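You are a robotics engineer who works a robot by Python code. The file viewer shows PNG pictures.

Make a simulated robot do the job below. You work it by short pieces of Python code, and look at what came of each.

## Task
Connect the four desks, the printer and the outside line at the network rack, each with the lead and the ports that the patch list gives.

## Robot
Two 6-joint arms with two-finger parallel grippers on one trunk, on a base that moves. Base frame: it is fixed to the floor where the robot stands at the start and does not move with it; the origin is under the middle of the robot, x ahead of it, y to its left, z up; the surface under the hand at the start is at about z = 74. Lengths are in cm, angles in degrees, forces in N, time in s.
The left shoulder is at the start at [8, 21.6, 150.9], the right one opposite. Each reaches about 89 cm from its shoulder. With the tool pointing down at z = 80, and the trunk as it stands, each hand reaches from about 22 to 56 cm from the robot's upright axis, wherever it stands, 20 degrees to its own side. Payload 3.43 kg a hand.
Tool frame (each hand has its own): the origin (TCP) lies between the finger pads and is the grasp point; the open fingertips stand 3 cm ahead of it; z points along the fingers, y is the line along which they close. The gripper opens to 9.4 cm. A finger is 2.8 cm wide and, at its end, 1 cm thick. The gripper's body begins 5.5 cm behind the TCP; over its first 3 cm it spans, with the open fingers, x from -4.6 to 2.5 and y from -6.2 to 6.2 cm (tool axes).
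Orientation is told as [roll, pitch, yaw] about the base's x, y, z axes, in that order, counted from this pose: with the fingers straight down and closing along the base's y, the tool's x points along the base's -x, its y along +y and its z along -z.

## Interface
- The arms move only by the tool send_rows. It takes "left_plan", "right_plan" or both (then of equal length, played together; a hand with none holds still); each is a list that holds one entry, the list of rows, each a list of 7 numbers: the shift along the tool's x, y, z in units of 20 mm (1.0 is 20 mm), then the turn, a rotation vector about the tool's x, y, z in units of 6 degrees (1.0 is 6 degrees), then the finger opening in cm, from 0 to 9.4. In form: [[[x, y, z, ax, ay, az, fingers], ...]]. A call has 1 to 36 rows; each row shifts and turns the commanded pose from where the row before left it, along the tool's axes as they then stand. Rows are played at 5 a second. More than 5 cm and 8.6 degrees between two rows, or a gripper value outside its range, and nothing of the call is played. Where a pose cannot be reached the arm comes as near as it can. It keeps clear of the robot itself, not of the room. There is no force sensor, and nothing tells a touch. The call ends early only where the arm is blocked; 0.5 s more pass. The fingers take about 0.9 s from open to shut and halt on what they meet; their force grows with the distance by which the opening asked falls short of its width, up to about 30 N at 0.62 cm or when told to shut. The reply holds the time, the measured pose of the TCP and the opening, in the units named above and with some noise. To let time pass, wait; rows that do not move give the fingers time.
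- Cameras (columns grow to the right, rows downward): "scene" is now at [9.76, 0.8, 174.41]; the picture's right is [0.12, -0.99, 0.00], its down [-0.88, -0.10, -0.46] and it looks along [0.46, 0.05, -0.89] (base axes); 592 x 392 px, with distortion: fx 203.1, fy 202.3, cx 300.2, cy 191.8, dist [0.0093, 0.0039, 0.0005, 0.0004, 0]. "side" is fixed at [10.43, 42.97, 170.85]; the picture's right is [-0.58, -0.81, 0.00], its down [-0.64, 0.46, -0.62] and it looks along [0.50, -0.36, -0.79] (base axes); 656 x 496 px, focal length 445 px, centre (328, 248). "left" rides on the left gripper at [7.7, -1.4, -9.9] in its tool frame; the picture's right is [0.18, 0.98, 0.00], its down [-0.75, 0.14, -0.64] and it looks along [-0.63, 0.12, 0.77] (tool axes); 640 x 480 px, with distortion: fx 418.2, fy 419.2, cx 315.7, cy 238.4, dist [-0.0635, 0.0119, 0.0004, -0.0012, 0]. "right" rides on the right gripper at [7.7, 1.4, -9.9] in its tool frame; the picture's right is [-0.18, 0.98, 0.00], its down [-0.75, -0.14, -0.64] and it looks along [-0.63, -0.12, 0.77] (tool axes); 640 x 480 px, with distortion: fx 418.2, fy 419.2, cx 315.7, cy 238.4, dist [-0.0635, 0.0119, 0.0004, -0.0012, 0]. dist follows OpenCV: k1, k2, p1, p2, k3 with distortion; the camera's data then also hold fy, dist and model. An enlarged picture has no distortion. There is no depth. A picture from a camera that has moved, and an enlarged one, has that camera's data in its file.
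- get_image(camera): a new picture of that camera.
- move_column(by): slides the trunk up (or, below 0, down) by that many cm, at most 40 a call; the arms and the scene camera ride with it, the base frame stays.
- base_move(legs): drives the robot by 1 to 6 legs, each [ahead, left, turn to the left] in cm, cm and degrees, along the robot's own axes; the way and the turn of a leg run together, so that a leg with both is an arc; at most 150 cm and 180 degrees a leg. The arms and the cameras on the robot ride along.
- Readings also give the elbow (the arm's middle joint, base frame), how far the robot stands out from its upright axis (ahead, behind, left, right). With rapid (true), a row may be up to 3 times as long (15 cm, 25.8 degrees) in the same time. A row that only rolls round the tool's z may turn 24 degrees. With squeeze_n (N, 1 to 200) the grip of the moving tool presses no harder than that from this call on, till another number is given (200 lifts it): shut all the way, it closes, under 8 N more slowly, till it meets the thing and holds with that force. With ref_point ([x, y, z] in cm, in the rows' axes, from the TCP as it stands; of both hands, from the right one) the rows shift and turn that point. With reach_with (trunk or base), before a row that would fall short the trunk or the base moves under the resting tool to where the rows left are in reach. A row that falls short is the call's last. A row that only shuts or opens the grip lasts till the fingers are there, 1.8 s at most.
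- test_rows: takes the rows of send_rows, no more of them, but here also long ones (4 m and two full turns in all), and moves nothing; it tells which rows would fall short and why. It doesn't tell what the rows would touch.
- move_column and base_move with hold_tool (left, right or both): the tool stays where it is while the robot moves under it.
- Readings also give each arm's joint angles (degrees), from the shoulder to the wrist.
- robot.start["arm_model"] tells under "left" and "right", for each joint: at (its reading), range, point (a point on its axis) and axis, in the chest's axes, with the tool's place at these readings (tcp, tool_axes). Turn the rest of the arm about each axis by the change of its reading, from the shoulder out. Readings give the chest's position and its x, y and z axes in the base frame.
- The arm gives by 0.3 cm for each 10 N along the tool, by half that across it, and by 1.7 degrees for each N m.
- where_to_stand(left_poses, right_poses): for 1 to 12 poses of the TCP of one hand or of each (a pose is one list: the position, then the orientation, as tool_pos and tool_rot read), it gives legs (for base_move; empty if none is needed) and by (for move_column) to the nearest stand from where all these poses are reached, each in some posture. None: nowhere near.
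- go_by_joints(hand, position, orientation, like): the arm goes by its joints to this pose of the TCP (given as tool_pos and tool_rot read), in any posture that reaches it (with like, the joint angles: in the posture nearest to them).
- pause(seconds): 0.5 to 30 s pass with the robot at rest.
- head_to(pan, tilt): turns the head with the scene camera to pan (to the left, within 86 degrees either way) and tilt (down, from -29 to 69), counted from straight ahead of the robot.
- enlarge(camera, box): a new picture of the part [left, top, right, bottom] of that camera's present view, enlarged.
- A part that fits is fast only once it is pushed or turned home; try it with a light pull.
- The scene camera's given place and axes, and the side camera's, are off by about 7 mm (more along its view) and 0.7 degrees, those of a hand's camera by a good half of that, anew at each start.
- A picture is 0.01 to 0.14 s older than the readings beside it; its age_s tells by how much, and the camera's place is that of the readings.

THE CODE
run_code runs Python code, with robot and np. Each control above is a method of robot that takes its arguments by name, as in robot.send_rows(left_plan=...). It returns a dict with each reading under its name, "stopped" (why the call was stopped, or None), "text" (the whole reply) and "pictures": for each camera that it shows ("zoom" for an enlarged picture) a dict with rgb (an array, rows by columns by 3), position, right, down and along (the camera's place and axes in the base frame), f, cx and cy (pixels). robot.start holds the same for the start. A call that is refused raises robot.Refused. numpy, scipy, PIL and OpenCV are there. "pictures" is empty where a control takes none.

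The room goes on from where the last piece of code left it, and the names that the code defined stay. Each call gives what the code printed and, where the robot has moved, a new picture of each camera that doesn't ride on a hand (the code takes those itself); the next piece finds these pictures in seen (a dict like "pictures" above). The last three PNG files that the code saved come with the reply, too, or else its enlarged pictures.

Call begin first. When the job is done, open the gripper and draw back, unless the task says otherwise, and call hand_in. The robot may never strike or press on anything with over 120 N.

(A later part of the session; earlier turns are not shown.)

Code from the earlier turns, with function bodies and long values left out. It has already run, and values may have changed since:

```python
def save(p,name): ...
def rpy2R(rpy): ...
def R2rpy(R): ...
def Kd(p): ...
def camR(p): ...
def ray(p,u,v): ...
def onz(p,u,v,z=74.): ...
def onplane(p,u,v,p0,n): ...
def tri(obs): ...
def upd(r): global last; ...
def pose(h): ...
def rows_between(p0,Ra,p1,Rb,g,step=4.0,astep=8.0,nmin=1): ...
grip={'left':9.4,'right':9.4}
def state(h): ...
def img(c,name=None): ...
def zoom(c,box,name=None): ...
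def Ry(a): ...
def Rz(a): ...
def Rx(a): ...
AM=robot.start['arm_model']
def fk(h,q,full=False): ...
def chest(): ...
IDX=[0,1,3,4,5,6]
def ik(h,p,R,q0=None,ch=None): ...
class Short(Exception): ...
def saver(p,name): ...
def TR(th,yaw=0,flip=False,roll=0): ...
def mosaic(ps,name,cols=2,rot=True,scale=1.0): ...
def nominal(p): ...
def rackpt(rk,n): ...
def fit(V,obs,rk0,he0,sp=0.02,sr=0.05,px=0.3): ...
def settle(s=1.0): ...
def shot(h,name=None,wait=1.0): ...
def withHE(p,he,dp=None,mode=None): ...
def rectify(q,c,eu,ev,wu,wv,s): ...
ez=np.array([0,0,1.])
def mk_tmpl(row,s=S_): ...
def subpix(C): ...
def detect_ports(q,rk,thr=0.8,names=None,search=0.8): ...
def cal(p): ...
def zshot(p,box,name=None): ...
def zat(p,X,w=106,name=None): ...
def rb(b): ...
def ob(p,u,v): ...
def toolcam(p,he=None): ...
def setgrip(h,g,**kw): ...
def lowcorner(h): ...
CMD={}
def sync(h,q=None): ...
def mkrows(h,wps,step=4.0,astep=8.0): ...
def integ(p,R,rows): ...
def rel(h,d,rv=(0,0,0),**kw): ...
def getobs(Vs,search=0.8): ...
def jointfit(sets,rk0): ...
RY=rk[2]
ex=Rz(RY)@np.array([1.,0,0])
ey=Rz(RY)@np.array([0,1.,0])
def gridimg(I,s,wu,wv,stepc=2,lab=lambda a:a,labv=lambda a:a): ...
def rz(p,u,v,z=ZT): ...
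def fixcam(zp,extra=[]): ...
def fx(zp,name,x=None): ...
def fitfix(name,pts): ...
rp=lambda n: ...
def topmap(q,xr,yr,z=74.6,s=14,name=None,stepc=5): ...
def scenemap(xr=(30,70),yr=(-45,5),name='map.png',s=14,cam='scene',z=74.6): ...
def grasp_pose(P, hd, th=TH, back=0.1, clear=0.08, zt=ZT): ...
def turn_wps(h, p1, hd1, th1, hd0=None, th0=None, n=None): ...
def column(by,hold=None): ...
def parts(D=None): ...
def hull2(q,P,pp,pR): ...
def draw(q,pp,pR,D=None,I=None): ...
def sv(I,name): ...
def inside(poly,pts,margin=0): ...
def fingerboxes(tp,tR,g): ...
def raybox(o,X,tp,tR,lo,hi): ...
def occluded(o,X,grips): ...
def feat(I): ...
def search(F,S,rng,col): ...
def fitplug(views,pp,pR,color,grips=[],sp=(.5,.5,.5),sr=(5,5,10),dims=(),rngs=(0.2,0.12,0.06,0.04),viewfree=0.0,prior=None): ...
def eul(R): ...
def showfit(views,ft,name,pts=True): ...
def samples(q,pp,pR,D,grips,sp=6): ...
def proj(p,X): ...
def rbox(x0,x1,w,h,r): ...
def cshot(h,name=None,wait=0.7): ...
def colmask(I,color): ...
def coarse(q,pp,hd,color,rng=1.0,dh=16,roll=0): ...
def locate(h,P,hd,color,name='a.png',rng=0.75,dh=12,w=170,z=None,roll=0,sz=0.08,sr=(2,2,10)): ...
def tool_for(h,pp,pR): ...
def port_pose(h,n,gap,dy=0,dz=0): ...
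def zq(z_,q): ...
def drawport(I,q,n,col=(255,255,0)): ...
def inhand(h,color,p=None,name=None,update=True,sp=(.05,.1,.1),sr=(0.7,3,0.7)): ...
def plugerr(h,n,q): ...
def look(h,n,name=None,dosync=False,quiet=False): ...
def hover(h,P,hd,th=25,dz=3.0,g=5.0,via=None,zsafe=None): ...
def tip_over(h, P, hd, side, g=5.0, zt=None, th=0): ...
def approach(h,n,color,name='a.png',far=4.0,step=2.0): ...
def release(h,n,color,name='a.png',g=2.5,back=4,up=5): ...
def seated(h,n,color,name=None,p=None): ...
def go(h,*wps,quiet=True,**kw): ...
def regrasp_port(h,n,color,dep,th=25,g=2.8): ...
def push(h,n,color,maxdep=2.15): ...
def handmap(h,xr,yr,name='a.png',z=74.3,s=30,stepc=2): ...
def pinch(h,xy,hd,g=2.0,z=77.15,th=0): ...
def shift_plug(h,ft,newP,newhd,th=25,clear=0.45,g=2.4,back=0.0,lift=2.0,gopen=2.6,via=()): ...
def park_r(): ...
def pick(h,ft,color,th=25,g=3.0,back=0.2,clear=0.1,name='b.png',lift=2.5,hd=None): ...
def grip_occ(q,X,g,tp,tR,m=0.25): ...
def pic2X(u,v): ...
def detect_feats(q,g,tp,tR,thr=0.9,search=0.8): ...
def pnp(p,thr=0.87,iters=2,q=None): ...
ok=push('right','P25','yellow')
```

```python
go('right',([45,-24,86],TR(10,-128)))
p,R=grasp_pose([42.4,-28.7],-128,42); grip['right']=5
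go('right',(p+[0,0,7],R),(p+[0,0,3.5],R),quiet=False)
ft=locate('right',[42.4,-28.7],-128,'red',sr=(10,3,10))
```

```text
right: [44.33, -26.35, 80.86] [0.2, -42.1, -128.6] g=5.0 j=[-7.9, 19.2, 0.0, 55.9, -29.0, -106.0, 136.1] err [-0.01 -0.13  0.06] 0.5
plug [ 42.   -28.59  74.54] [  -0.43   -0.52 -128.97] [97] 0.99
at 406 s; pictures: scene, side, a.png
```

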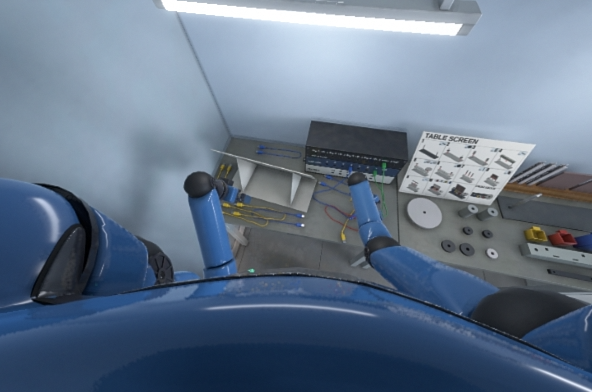

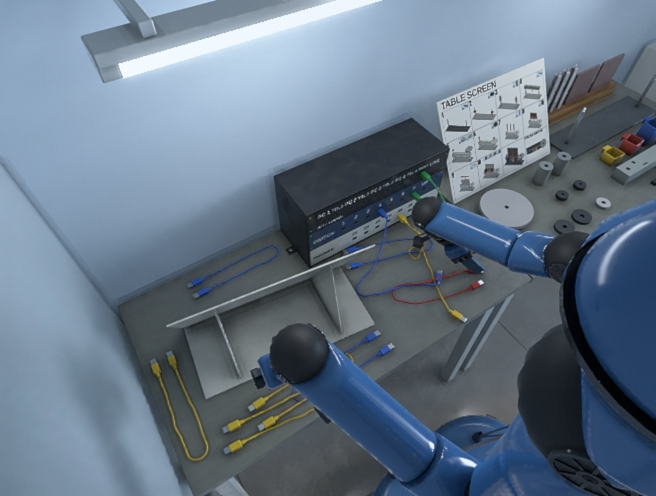

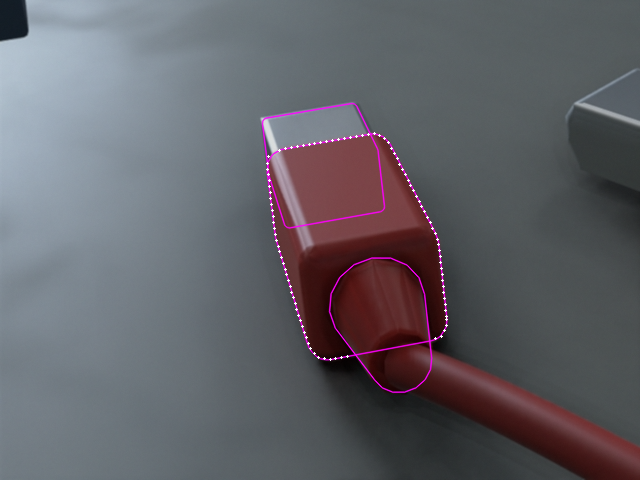

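```python
pick('right',ft,'red',th=42)
go('right',*turn_wps('right',[45,-20,88],-60,42),step=1.5)
go('right',*turn_wps('right',[46,-12,100],0,42),step=1.5)
go('left',([38,22,95],TR(25,-40)),([36,18,94],TR(38,-62)))
cshot('left','a.png')
go('right',([46,-12,110],TR(48,0)),step=1.2)
cshot('left','c.png');
```

```text
pre-grasp [-0.66  0.    4.15] [-0.47 -0.13 -0.19] ahead of corner 0.22 below 1.34 [111] 0.99
width 1.3 1.3
inhand [-0.68 -0.01  4.13] [-0.18 16.73 -0.01] moved [ 0.   -0.04  0.03] [31] 1.0
at 422 s; pictures: scene, side, b.png, a.png, c.png
```

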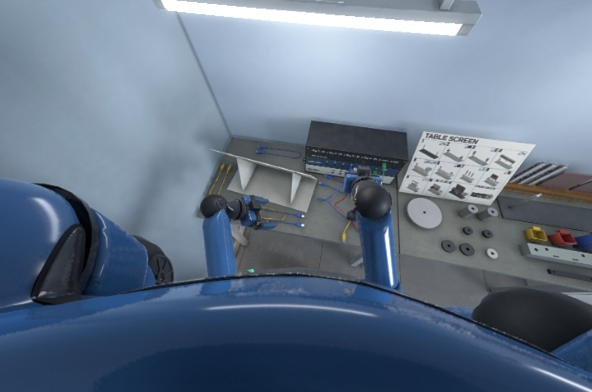

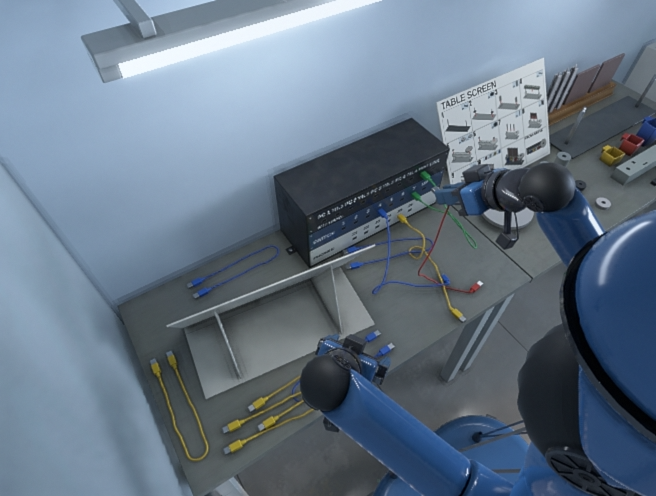

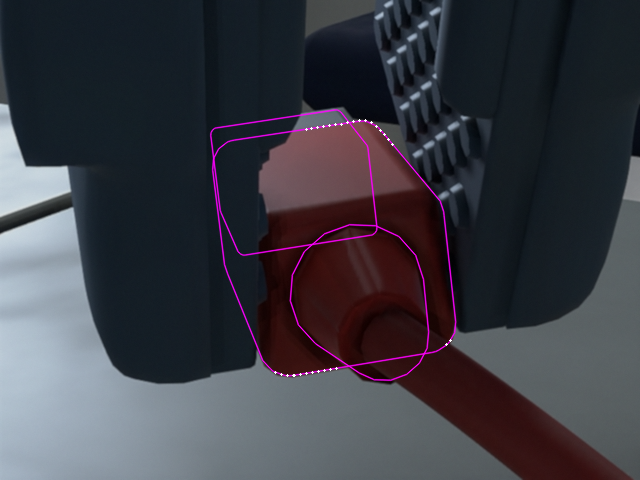

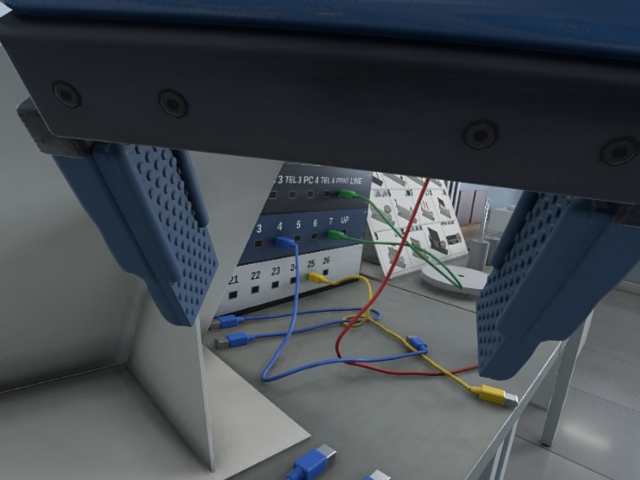

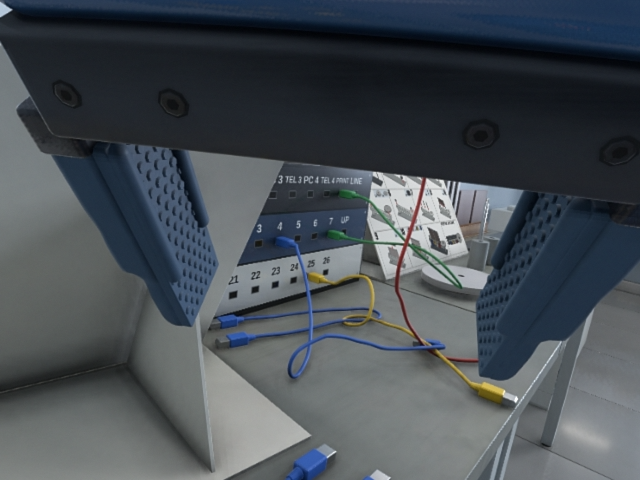

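```python
go('right',([47,-6,117],TR(56,0)),step=1.0)
p=cshot('left'); zat(p,[44,-15,79],200,'a.png')
go('right',([47,-4,125],TR(66,0)),step=1.0)
p=cshot('left'); zat(p,[44,-15,79],200,'b.png');
```

```text
at 428 s; pictures: scene, side, a.png, b.png
```

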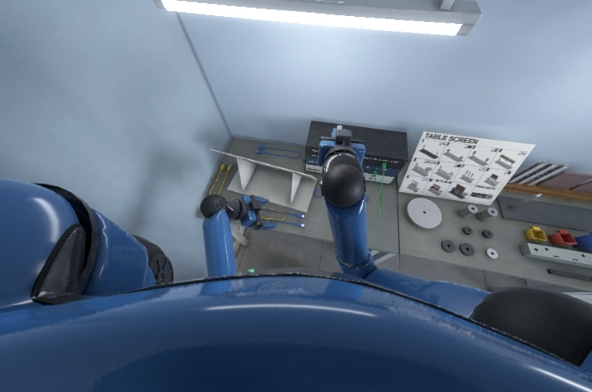

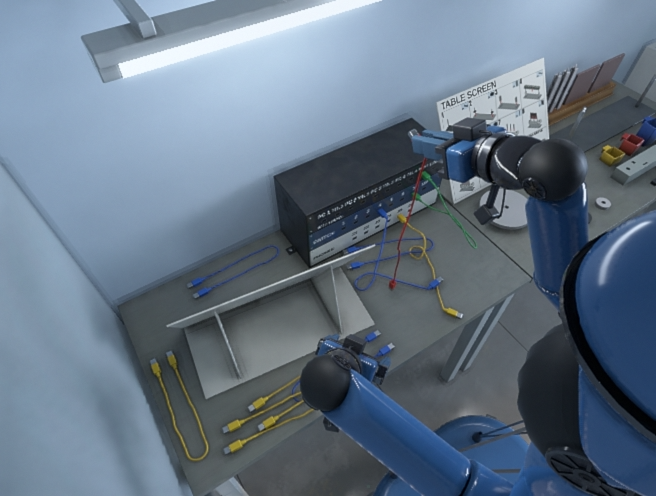

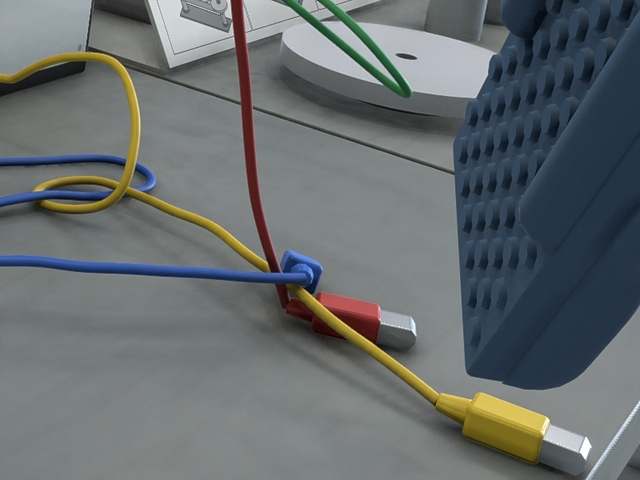

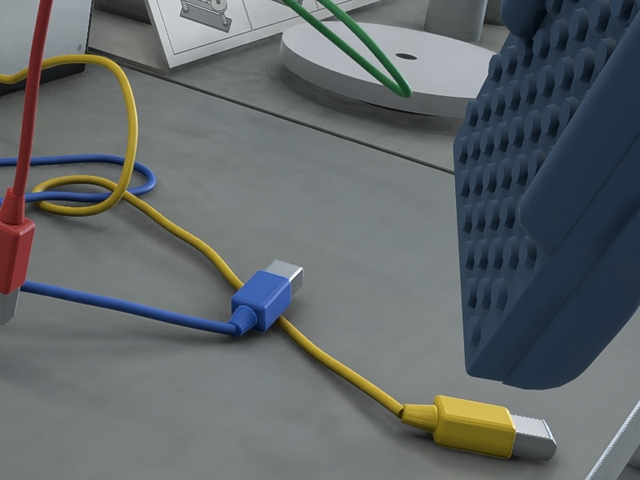

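```python
go('right',([47,-6,129],TR(70,0)),([42,-30,129],TR(74,-15)),step=1.5); settle(2)
go('right',([42,-30,124],TR(70,-15)),step=0.8); settle(1)
p=cshot('left'); zat(p,[40,-30,78],160,'a.png')
go('right',([46,-32,116],TR(60,-15)),([50,-35,106],TR(48,-12)),([53,-35,96],TR(42,RY)),step=1.2)
p=cshot('left'); zat(p,[46,-30,80],240,'b.png')
inhand('right','red');
```

```text
Traceback (most recent call last):
  File "code68", line 2, in <module>
    go('right',([47,-6,129],TR(70,0)),([42,-30,129],TR(74,-15)),step=1.5); settle(2)
    ~~^^^^^^^^^^^^^^^^^^^^^^^^^^^^^^^^^^^^^^^^^^^^^^^^^^^^^^^^^^^^^^^^^^^
  File "code43", line 52, in go
    return _go(h,*wps,quiet=quiet,**kw)
  File "code21", line 24, in go
    if 'every row is in reach' not in t: raise Short(t)
                                         ^^^^^^^^^^^^^^
Short: right hand would fall short: row 2, 3, 4, 5, 6, 7, 8, 9, 10, 11, 12, 13, 14, 15, 16, 17, 18, 19, 20 (row 2: joint 3 at its end (1 is at the shoulder); short by 1.2 cm and 1.0 degrees; no clear posture reaches the last pose from here; it does with the base 0.0 cm ahead and 20.0 to the left; with reach_with the robot looks for a place from which the rows are in reach)
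at 431 s; pictures: scene, side
```

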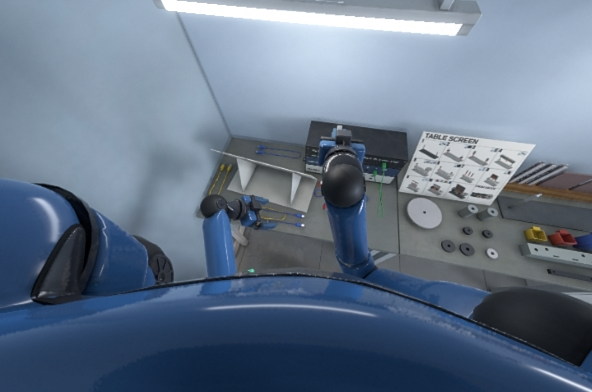

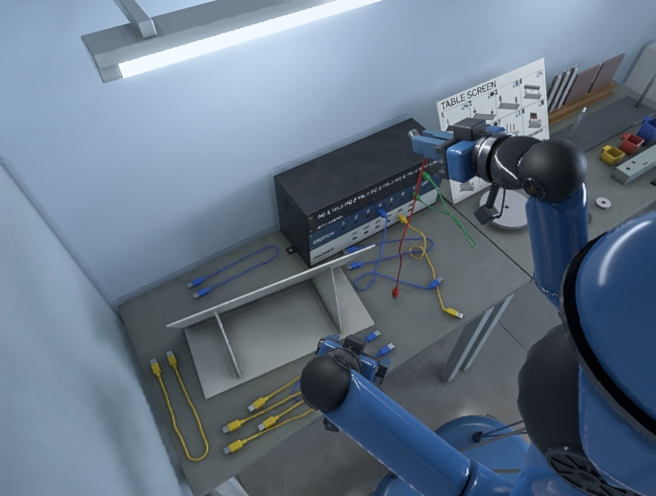

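```python
column(9.5)
go('right',([47,-6,128],TR(58,0)),([45,-29,127],TR(56,-15)),step=1.5); settle(2)
go('left',([36,18,97],TR(38,-66)))
p=cshot('left'); zat(p,[42,-30,78],160,'a.png');
```

```text
[0.1, -0.01, 150.15]
left: [35.92, 18.06, 103.49] [0.2, -37.8, -62.2] g=9.39 j=[19.2, -19.1, 0.0, 124.3, 37.6, -96.6, -73.9]
right: [46.78, -3.72, 134.48] [-0.8, -66.1, 0.6] g=1.3 j=[-41.8, 10.7, 0.0, 145.0, -38.1, -95.2, 15.8]
Traceback (most recent call last):
  File "code69", line 3, in <module>
    go('right',([47,-6,128],TR(58,0)),([45,-29,127],TR(56,-15)),step=1.5); settle(2)
    ~~^^^^^^^^^^^^^^^^^^^^^^^^^^^^^^^^^^^^^^^^^^^^^^^^^^^^^^^^^^^^^^^^^^^
  File "code43", line 52, in go
    return _go(h,*wps,quiet=quiet,**kw)
  File "code21", line 24, in go
    if 'every row is in reach' not in t: raise Short(t)
                                         ^^^^^^^^^^^^^^
Short: right hand would fall short: row 9, 10, 11, 12, 13, 14, 15, 16, 17, 18, 19, 21 (row 9: joint 3 at its end (1 is at the shoulder); short by 0.8 cm and 0.0 degrees; no clear posture reaches the last pose from here; it does with the base 0.0 cm ahead and 10.0 to the left; it does with the tool turned by [-16.0, 4.0, -25.0] degrees about the base axes; with reach_with the robot looks for a place from which the rows are in reach)
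at 434 s; pictures: scene, side
```

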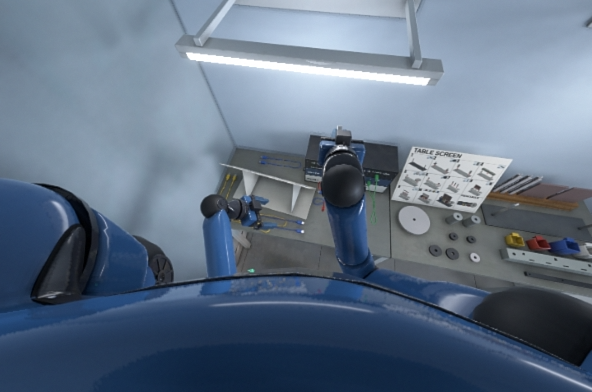

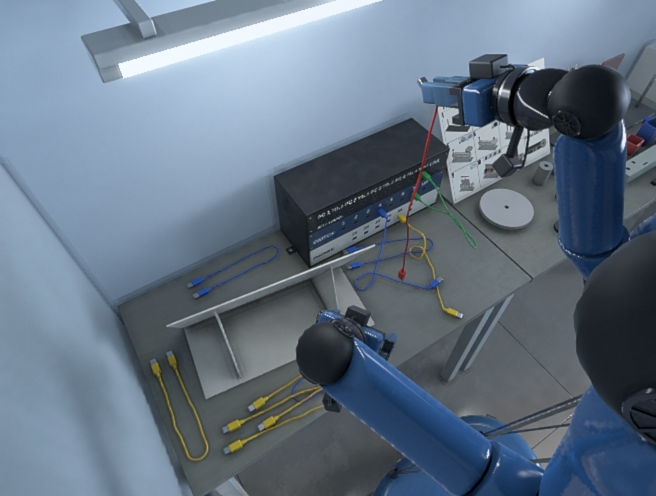

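```python
def margin(h,q):
    rg=np.array(AM[h]['range'])[IDX]; x=q[IDX]; return float(np.minimum(x-rg[:,0],rg[:,1]-x).min())
def scan(h,p,hds,ths,q0=None):
    out=[]
    for hd in hds:
        for th in ths:
            q,e=ik(h,p,TR(th,hd),q0)
            if e<0.05: out.append((round(margin(h,q),1),hd,th))
    return sorted(out,reverse=True)[:5]
for p in ([48,-8,127],[48,-18,127],[46,-30,126],[44,-32,124],[48,-33,116],[51,-35,106]):
    print(p,scan('right',p,(-30,-15,0,15),(40,50,60,70,80,90)))
```

```text
[48, -8, 127] [(25.7, -30, 90), (21.8, -30, 80), (18.9, -30, 70), (17.7, -15, 90), (13.7, -15, 80)]
[48, -18, 127] [(15.5, -30, 90), (11.4, -30, 80), (9.8, -15, 90), (8.4, -30, 70), (7.5, 15, 90)]
[46, -30, 126] [(12.1, 15, 90), (9.0, -30, 90), (7.9, 0, 90), (7.6, 15, 80), (6.8, -15, 90)]
[44, -32, 124] [(14.7, 15, 90), (10.1, 0, 90), (9.9, 15, 80), (9.6, -30, 90), (8.3, -15, 90)]
[48, -33, 116] [(32.2, 15, 90), (27.7, 0, 90), (27.4, -30, 90), (26.6, 15, 80), (26.0, -15, 90)]
[51, -35, 106] [(56.6, 15, 90), (51.6, 0, 90), (50.6, -30, 90), (49.5, -15, 90), (49.4, 15, 80)]
at 434 s; pictures: none, as the robot has not moved
```

```python
go('right',([47.5,-6,128],TR(80,-10)),([47,-18,126],TR(88,-10)),([44,-30,125],TR(90,0)),step=1.5); settle(2)
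go('left',([36,18,97],TR(38,-66)))
p=cshot('left'); zat(p,[42,-30,78],160,'a.png');
```

```text
Traceback (most recent call last):
  File "code71", line 2, in <module>
    go('right',([47.5,-6,128],TR(80,-10)),([47,-18,126],TR(88,-10)),([44,-30,125],TR(90,0)),step=1.5); settle(2)
    ~~^^^^^^^^^^^^^^^^^^^^^^^^^^^^^^^^^^^^^^^^^^^^^^^^^^^^^^^^^^^^^^^^^^^^^^^^^^^^^^^^^^^^^^^^^^^^^^^
  File "code43", line 52, in go
    return _go(h,*wps,quiet=quiet,**kw)
  File "code21", line 24, in go
    if 'every row is in reach' not in t: raise Short(t)
                                         ^^^^^^^^^^^^^^
Short: right hand would fall short: row 22, 23 (row 22: the arm would meet the robot's body; short by 1.1 cm and 1.0 degrees; no clear posture reaches the last pose from here; it does with the base -7.1 cm ahead and 7.1 to the left; it does with the tool turned by [0.0, 0.0, -15.0] degrees about the base axes; with reach_with the robot looks for a place from which the rows are in reach)
at 434 s; pictures: scene, side
```

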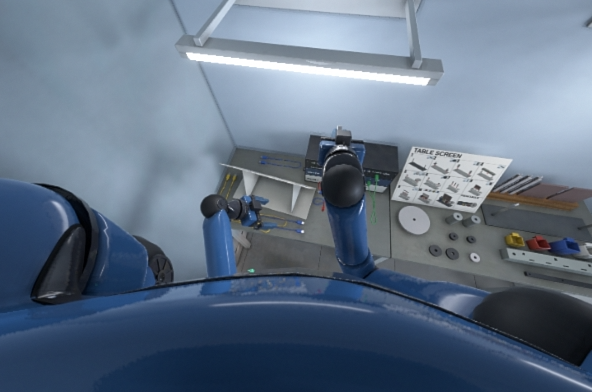

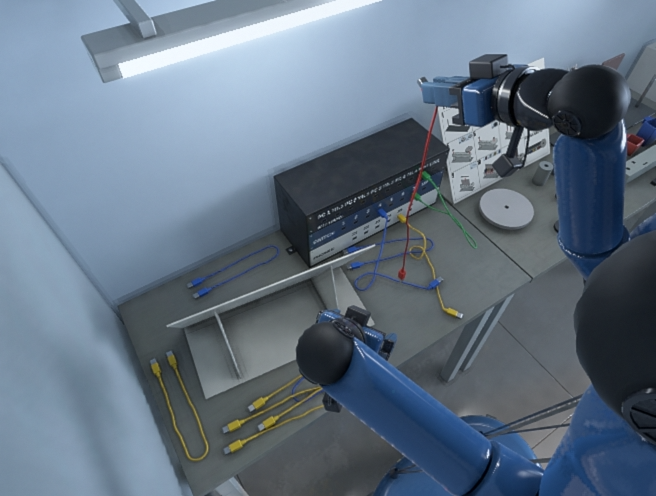

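```python
go('right',([47.5,-6,128],TR(80,-15)),([47,-18,126],TR(86,-22)),([44,-31,125],TR(86,-22)),step=1.5); settle(2)
go('left',([36,18,97],TR(38,-66)))
p=cshot('left'); zat(p,[42,-30,78],160,'a.png');
```

```text
at 443 s; pictures: scene, side, a.png
```

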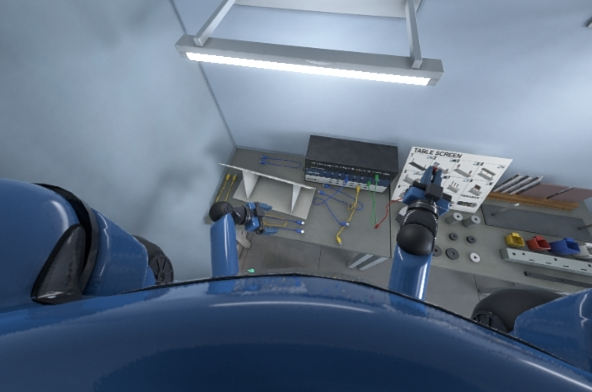

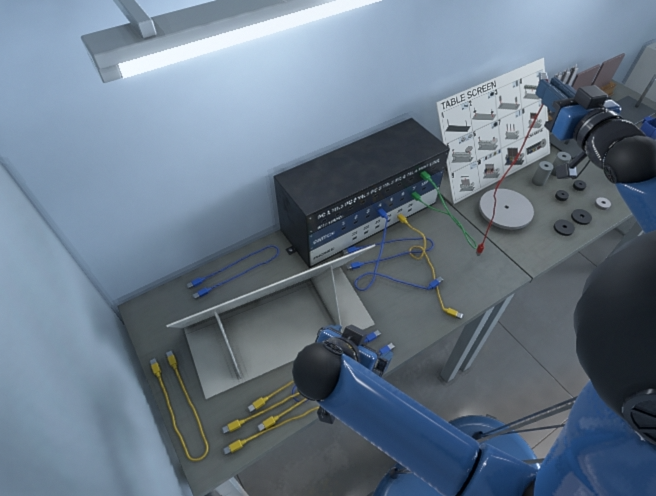

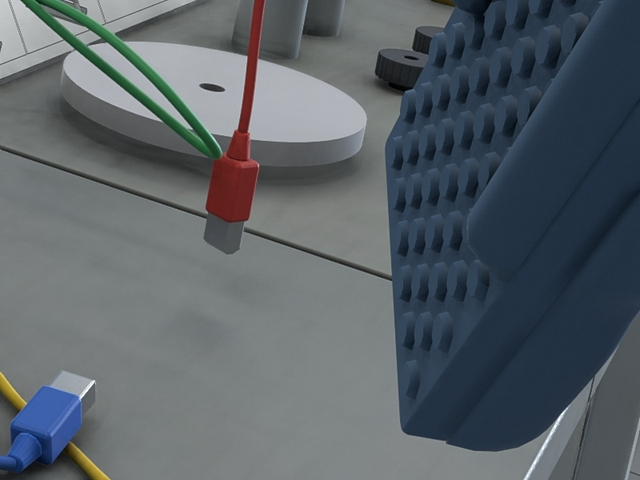

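```python
go('right',([40,-27,124.5],TR(84,-35)),step=1.0); settle(2)
go('right',([40,-27.5,121.5],TR(82,-35)),step=0.8)
go('right',([39.5,-33,117],TR(76,-35)),([41,-38,109],TR(62,-30)),step=1.0)
p=cshot('left'); zat(p,[42,-30,78],200,'a.png')
go('right',([48,-37,99],TR(48,-12)),([54,-35,90],TR(42,RY)),step=1.2)
p=cshot('left'); zat(p,[50,-30,80],240,'b.png')
inhand('right','red');
```

```text
Traceback (most recent call last):
  File "code73", line 4, in <module>
    go('right',([39.5,-33,117],TR(76,-35)),([41,-38,109],TR(62,-30)),step=1.0)
    ~~^^^^^^^^^^^^^^^^^^^^^^^^^^^^^^^^^^^^^^^^^^^^^^^^^^^^^^^^^^^^^^^^^^^^^^^^
  File "code43", line 52, in go
    return _go(h,*wps,quiet=quiet,**kw)
  File "code21", line 24, in go
    if 'every row is in reach' not in t: raise Short(t)
                                         ^^^^^^^^^^^^^^
Short: right hand would fall short: row 16, 17, 18 (row 16: the arm would meet the robot's body; short by 0.6 cm and 1.0 degrees; the last pose is in reach with the trunk moved by -10.0 cm; with reach_with the robot looks for a place from which the rows are in reach)
at 449 s; pictures: scene, side
```

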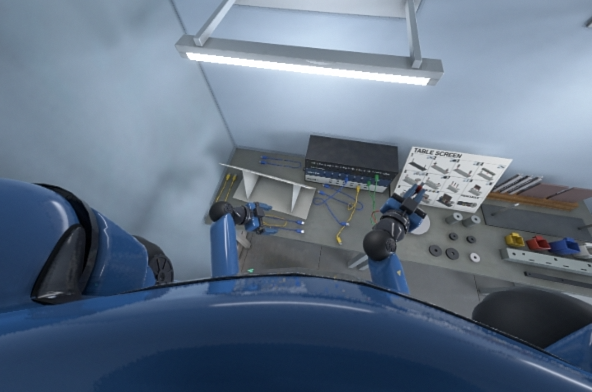

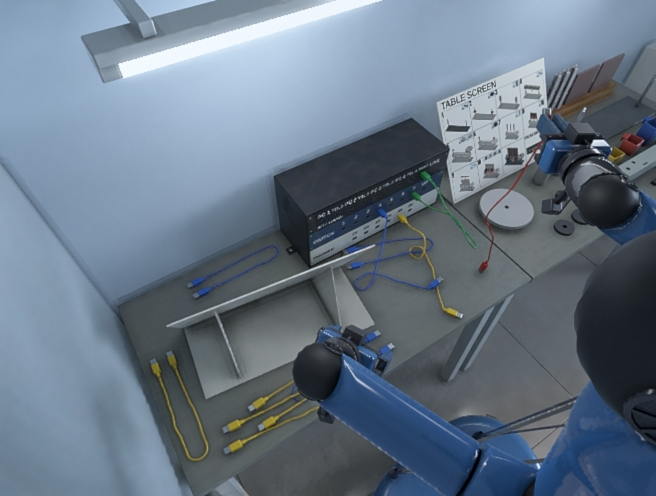

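```python
go('right',([40,-33,117],TR(74,-35)),([44,-38,109],TR(55,-30)),step=1.0)
p=cshot('left'); zat(p,[42,-30,78],200,'a.png')
go('right',([49,-37,99],TR(45,-12)),([54,-35,90],TR(42,RY)),step=1.2)
p=cshot('left'); zat(p,[50,-30,80],240,'b.png')
inhand('right','red');
```

```text
inhand [-0.65 -0.02  4.15] [-0.26 16.82 -0.09] moved [-0.01 -0.01 -0.04] [32] 0.97
at 460 s; pictures: scene, side, a.png, b.png
```

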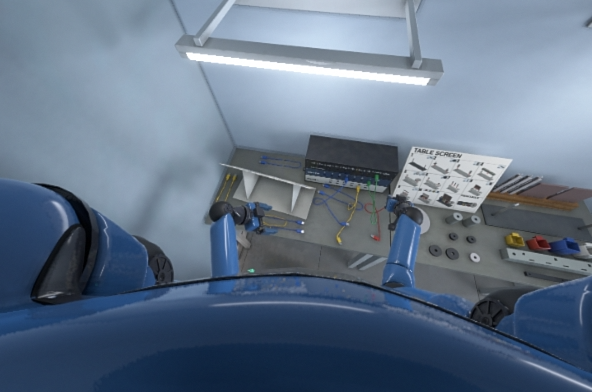

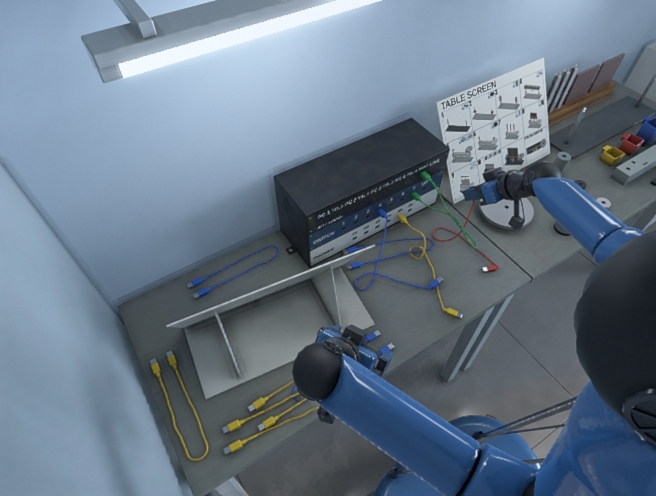

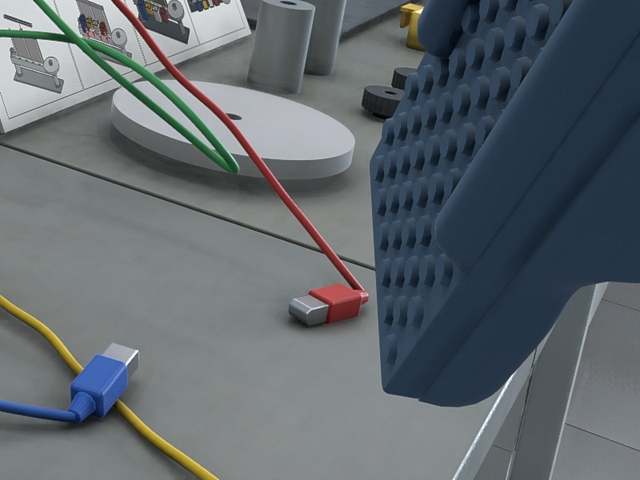

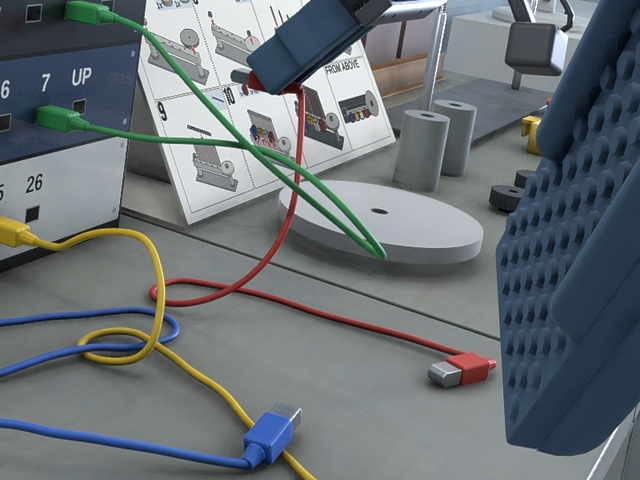

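```python
go('right',port_pose('right','UP',5,dy=-3.5),port_pose('right','UP',1.5,dy=-3.0),step=1.5)
look('right','UP',dosync=True)
go('right',port_pose('right','UP',1.3,dy=-1.5),port_pose('right','UP',1.0),step=0.5)
inhand('right','red'); look('right','UP',dosync=True)
go('right',port_pose('right','UP',0.6),test=False); look('right','UP',dosync='p')
go('right',port_pose('right','UP',0.3),test=False); look('right','UP','a.png')
p=cshot('left'); zat(p,rp('UP')-ex*4+ez*3,110,'b.png');
```

```text
tip [-1.23 -2.86  0.  ] [ 0.23 -0.33  0.02] true-cmd [ 0.26  0.11 -0.02] n (1, 4) 0.06
inhand [-0.66 -0.02  4.15] [-0.33 16.74 -0.02] moved [-0.    0.01  0.01] [32] 0.91
tip [-1.02 -0.06 -0.03] [0.02 0.09 0.03] true-cmd [-0.02 -0.07 -0.03] n (2, 7) 0.09
tip [-0.58  0.01  0.01] [0.03 0.08 0.02] true-cmd [0.03 0.01 0.02] n (2, 7) 0.1
tip [-0.28  0.    0.04] [0.03 0.21 0.03] true-cmd [ 0.03 -0.    0.06] n (3, 7) 0.07
at 470 s; pictures: scene, side, a.png, b.png
```

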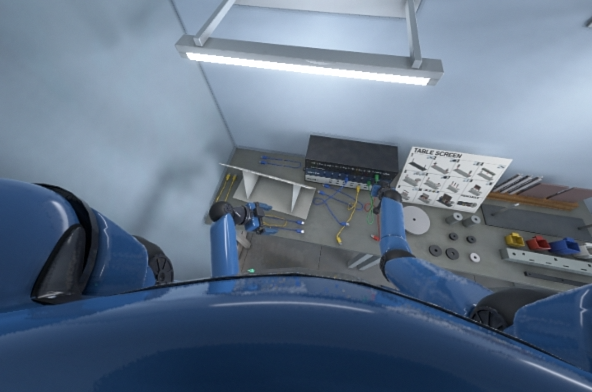

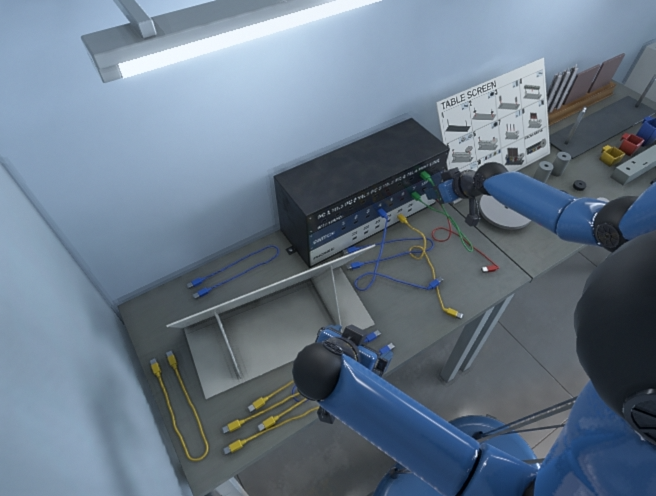

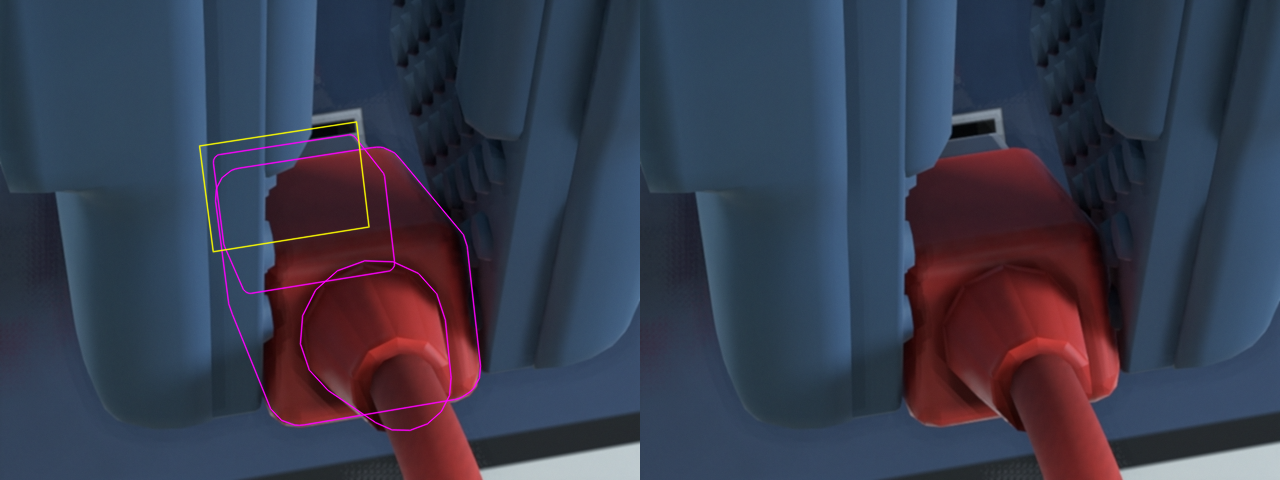

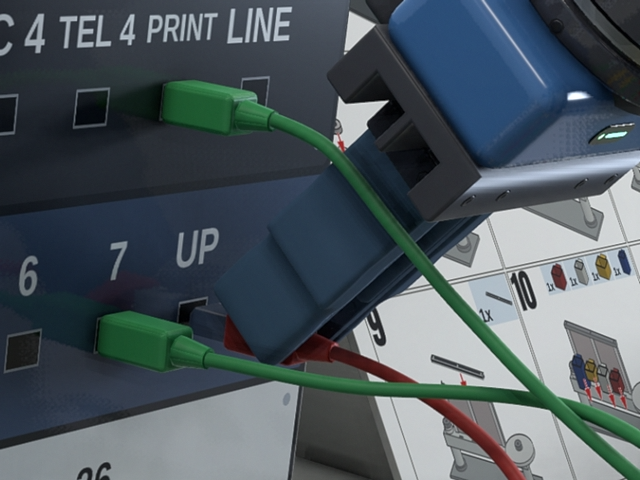

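```python
ok=push('right','UP','red'); print(ok)
if ok:
    setgrip('right',2.4); tp,tR=CMD['right']
    go('right',(tp-ex*1.5+ez*1.2,None),(tp-ex*3.5+ez*3-ey*1.0,None),(tp-ex*6+ez*6-ey*2,None),step=1.5)
    setgrip('right',6); seated('right','UP','red','a.png')
    go('right',([50,-38,99],TR(30,0)),([42,-44,100],TR(15,0))); scenemap((30,70),(-41,4),s=16)
```

```text
tip [ 0.41  0.   -0.02] [ 0.03  0.39 -0.05] true-cmd [-0.12  0.01  0.01] n (4, 7) 0.08
 cmd 1.2 tip [ 0.8   0.01 -0.03]
 cmd 1.5 tip [ 0.91  0.01 -0.03]
 cmd 1.75 tip [ 1.24  0.01 -0.03]
 cmd 1.9 tip [ 1.31  0.02 -0.03]
 cmd 2.03 tip [ 1.36  0.02 -0.03]
 cmd 2.15 tip [ 1.37  0.02 -0.03]
 pull test tip [ 1.37  0.01 -0.02] deflection 0.25
inhand [-0.66 -0.01  4.14] [-0.25 16.47  0.24] moved [-0.    0.01  0.01] [32] 0.88
True
seated UP [0.02 0.05 0.06] [-0.21 -0.09  0.34] [93]
at 489 s; pictures: scene, side, a.png, map.png
```

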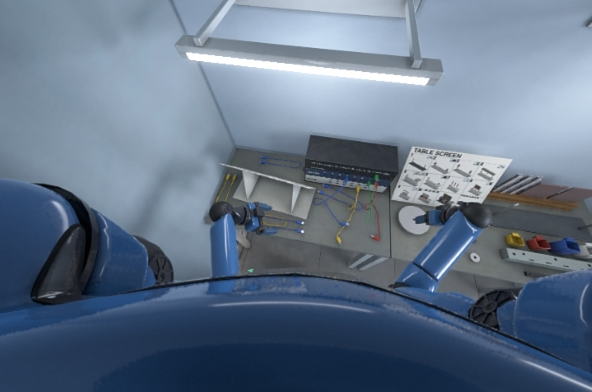

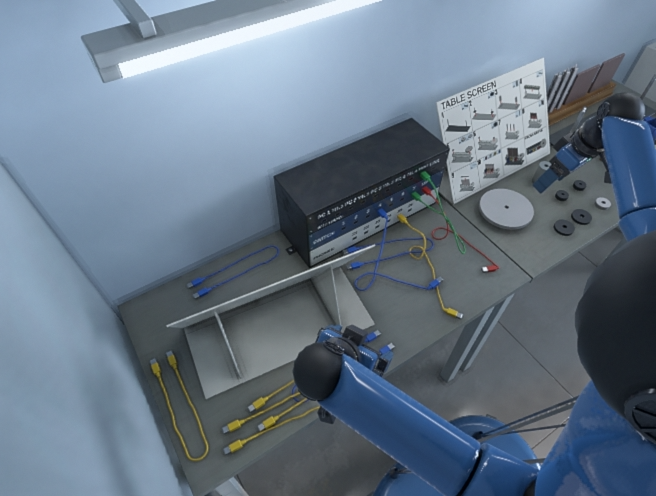

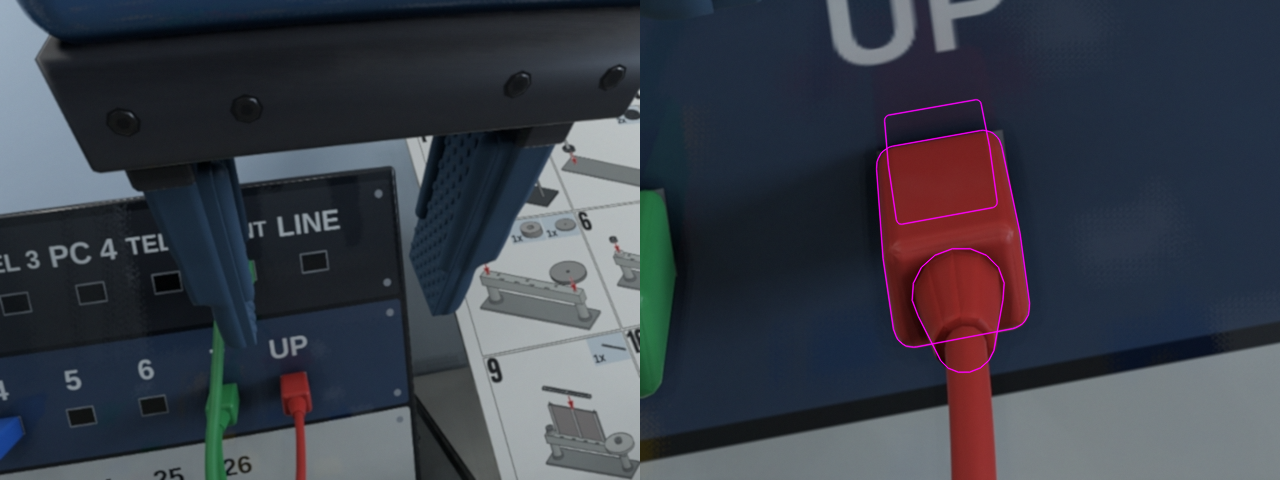

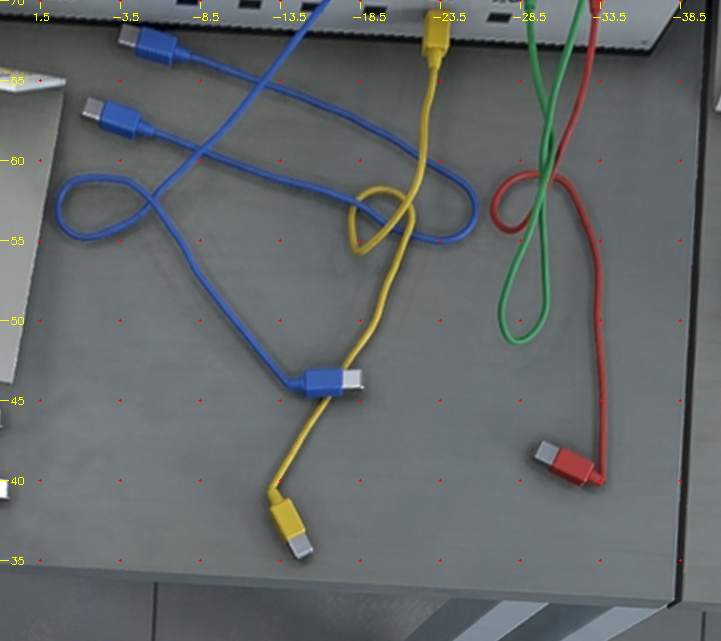

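```python
go('left',([38,24,104],TR(30,-50)))
column(-9)
go('right',([41,-36,90],TR(10,30)))
hover('right',[41.4,-30.7],68)
ft=locate('right',[41.4,-30.7],68,'red',sr=(10,3,10))
b=ft['p']-ft['R'][:,0]*3.4; newP=b+Rz(138)@np.array([3.4,0,0])
if ft['inl']>0.9 and abs(eul(ft['R'])[0])<10:
    shift_plug('right',ft,newP,138,lift=1.0)
    ft=locate('right',newP,138,'red',name='b.png',sr=(10,3,10))
```

```text
[-0.07, 0.09, 141.37]
left: [38.03, 24.0, 95.04] [-0.3, -30.4, -49.9] g=9.39 j=[24.2, -14.4, 0.0, 124.5, 29.7, -99.8, -66.3]
right: [42.0, -43.91, 91.08] [-0.3, -15.0, 0.5] g=6.0 j=[38.0, 1.9, 0.0, 105.0, 9.0, -94.7, -36.6]
plug [ 41.09 -30.45  74.46] [-0.82 -0.18 64.02] [100] 1.0
w 1.27
plug [ 37.19 -31.27  74.59] [ -0.26   0.19 137.59] [101] 1.0
at 506 s; pictures: scene, side, a.png, b.png
```

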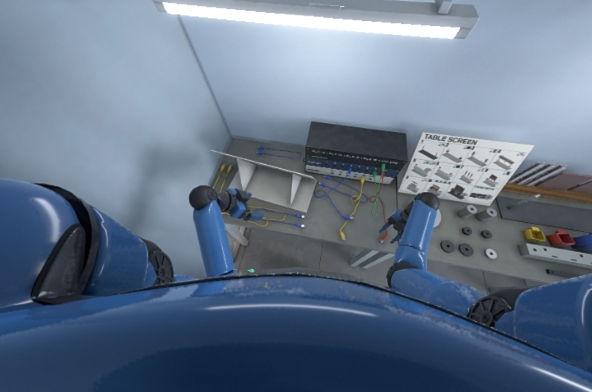

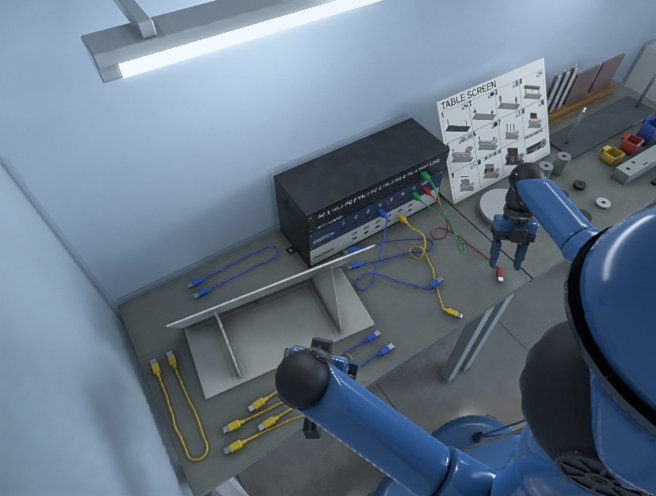

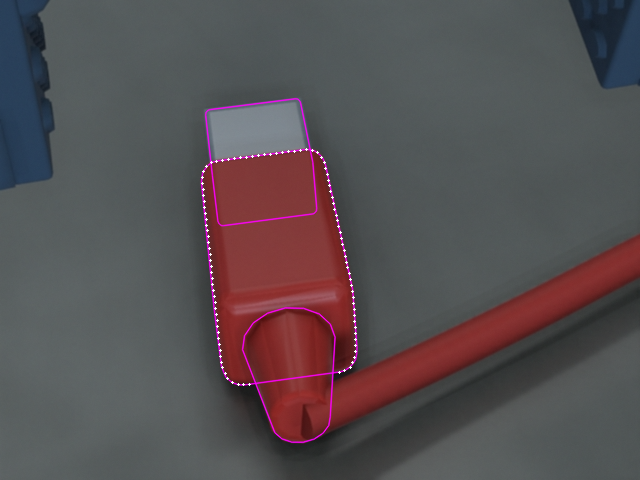

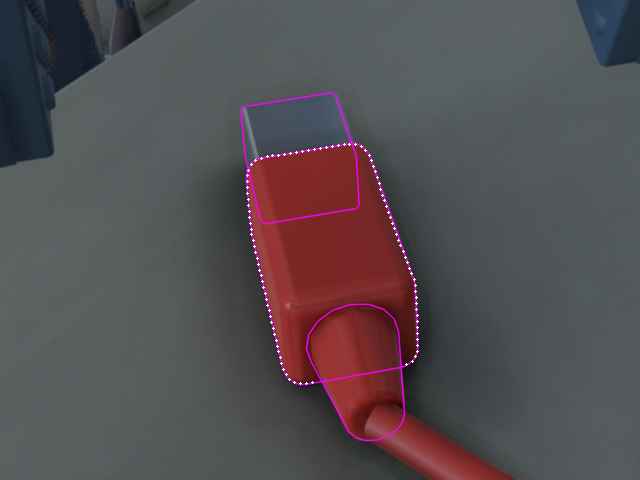

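```python
pick('right',ft,'red')
go('right',([41,-33,88],None),step=2)
go('right',*turn_wps('right',[50,-34,95],RY,25),step=2.0)
approach('right','LINE','red');
```

```text
pre-grasp [-1.35  0.08  3.74] [ 0.28  0.19 -0.29] ahead of corner 0.27 below 0.69 [130] 0.96
width 1.28 1.28
inhand [-1.36  0.02  3.73] [ 0.1  -0.03  0.08] moved [-0.   -0.01  0.01] [20] 1.0
Traceback (most recent call last):
  File "code78", line 3, in <module>
    go('right',([41,-33,88],None),step=2)
    ~~^^^^^^^^^^^^^^^^^^^^^^^^^^^^^^^^^^^
  File "code43", line 52, in go
    return _go(h,*wps,quiet=quiet,**kw)
  File "code21", line 24, in go
    if 'every row is in reach' not in t: raise Short(t)
                                         ^^^^^^^^^^^^^^
Short: right hand would fall short: row 4, 5 (row 4: joint 5 at its end (1 is at the shoulder); short by 1.3 cm and 0.0 degrees; the last pose is in reach with the trunk moved by 5.0 cm; with reach_with the robot looks for a place from which the rows are in reach)
at 512 s; pictures: scene, side, b.png
```

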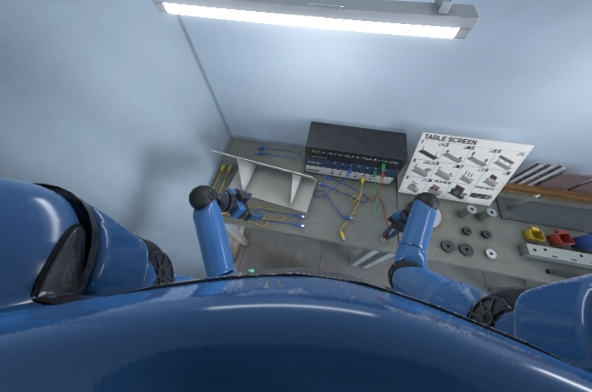

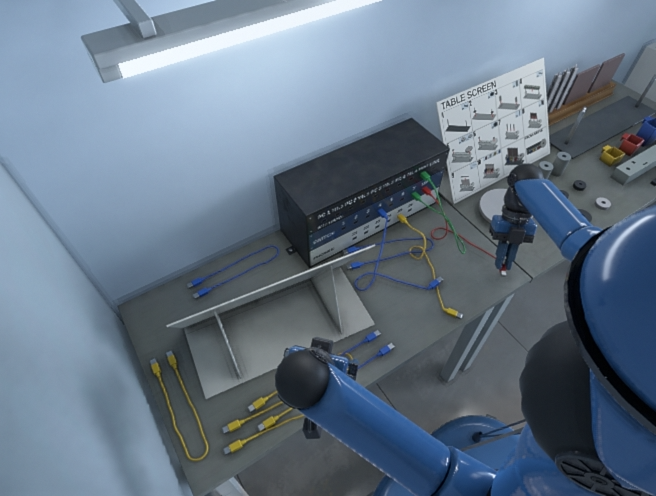

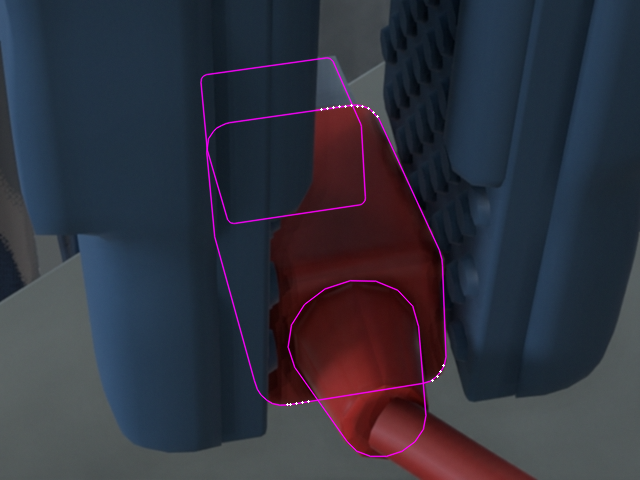

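```python
go('right',([42,-33,86],TR(8,125)),step=2)
go('right',*turn_wps('right',[50,-34,95],RY,25),step=2.0)
approach('right','LINE','red');
```

```text
inhand [-1.37  0.02  3.71] [ 0.19 -1.17  0.14] moved [-0.    0.    0.02] [20] 0.95
tip [-1.12 -0.15  0.11] [ 0.42 -1.    0.12] true-cmd [ 0.18 -0.19  0.07] n (4, 9) 0.09
tip [-0.63 -0.01 -0.  ] [-0.25 -0.08 -0.38] true-cmd [-0.03  0.03 -0.01] n (4, 8) 0.09
tip [-0.23 -0.06 -0.05] [-0.25 -0.13 -0.4 ] true-cmd [ 0.07 -0.03 -0.06] n (4, 7) 0.11
at 523 s; pictures: scene, side, a.png
```

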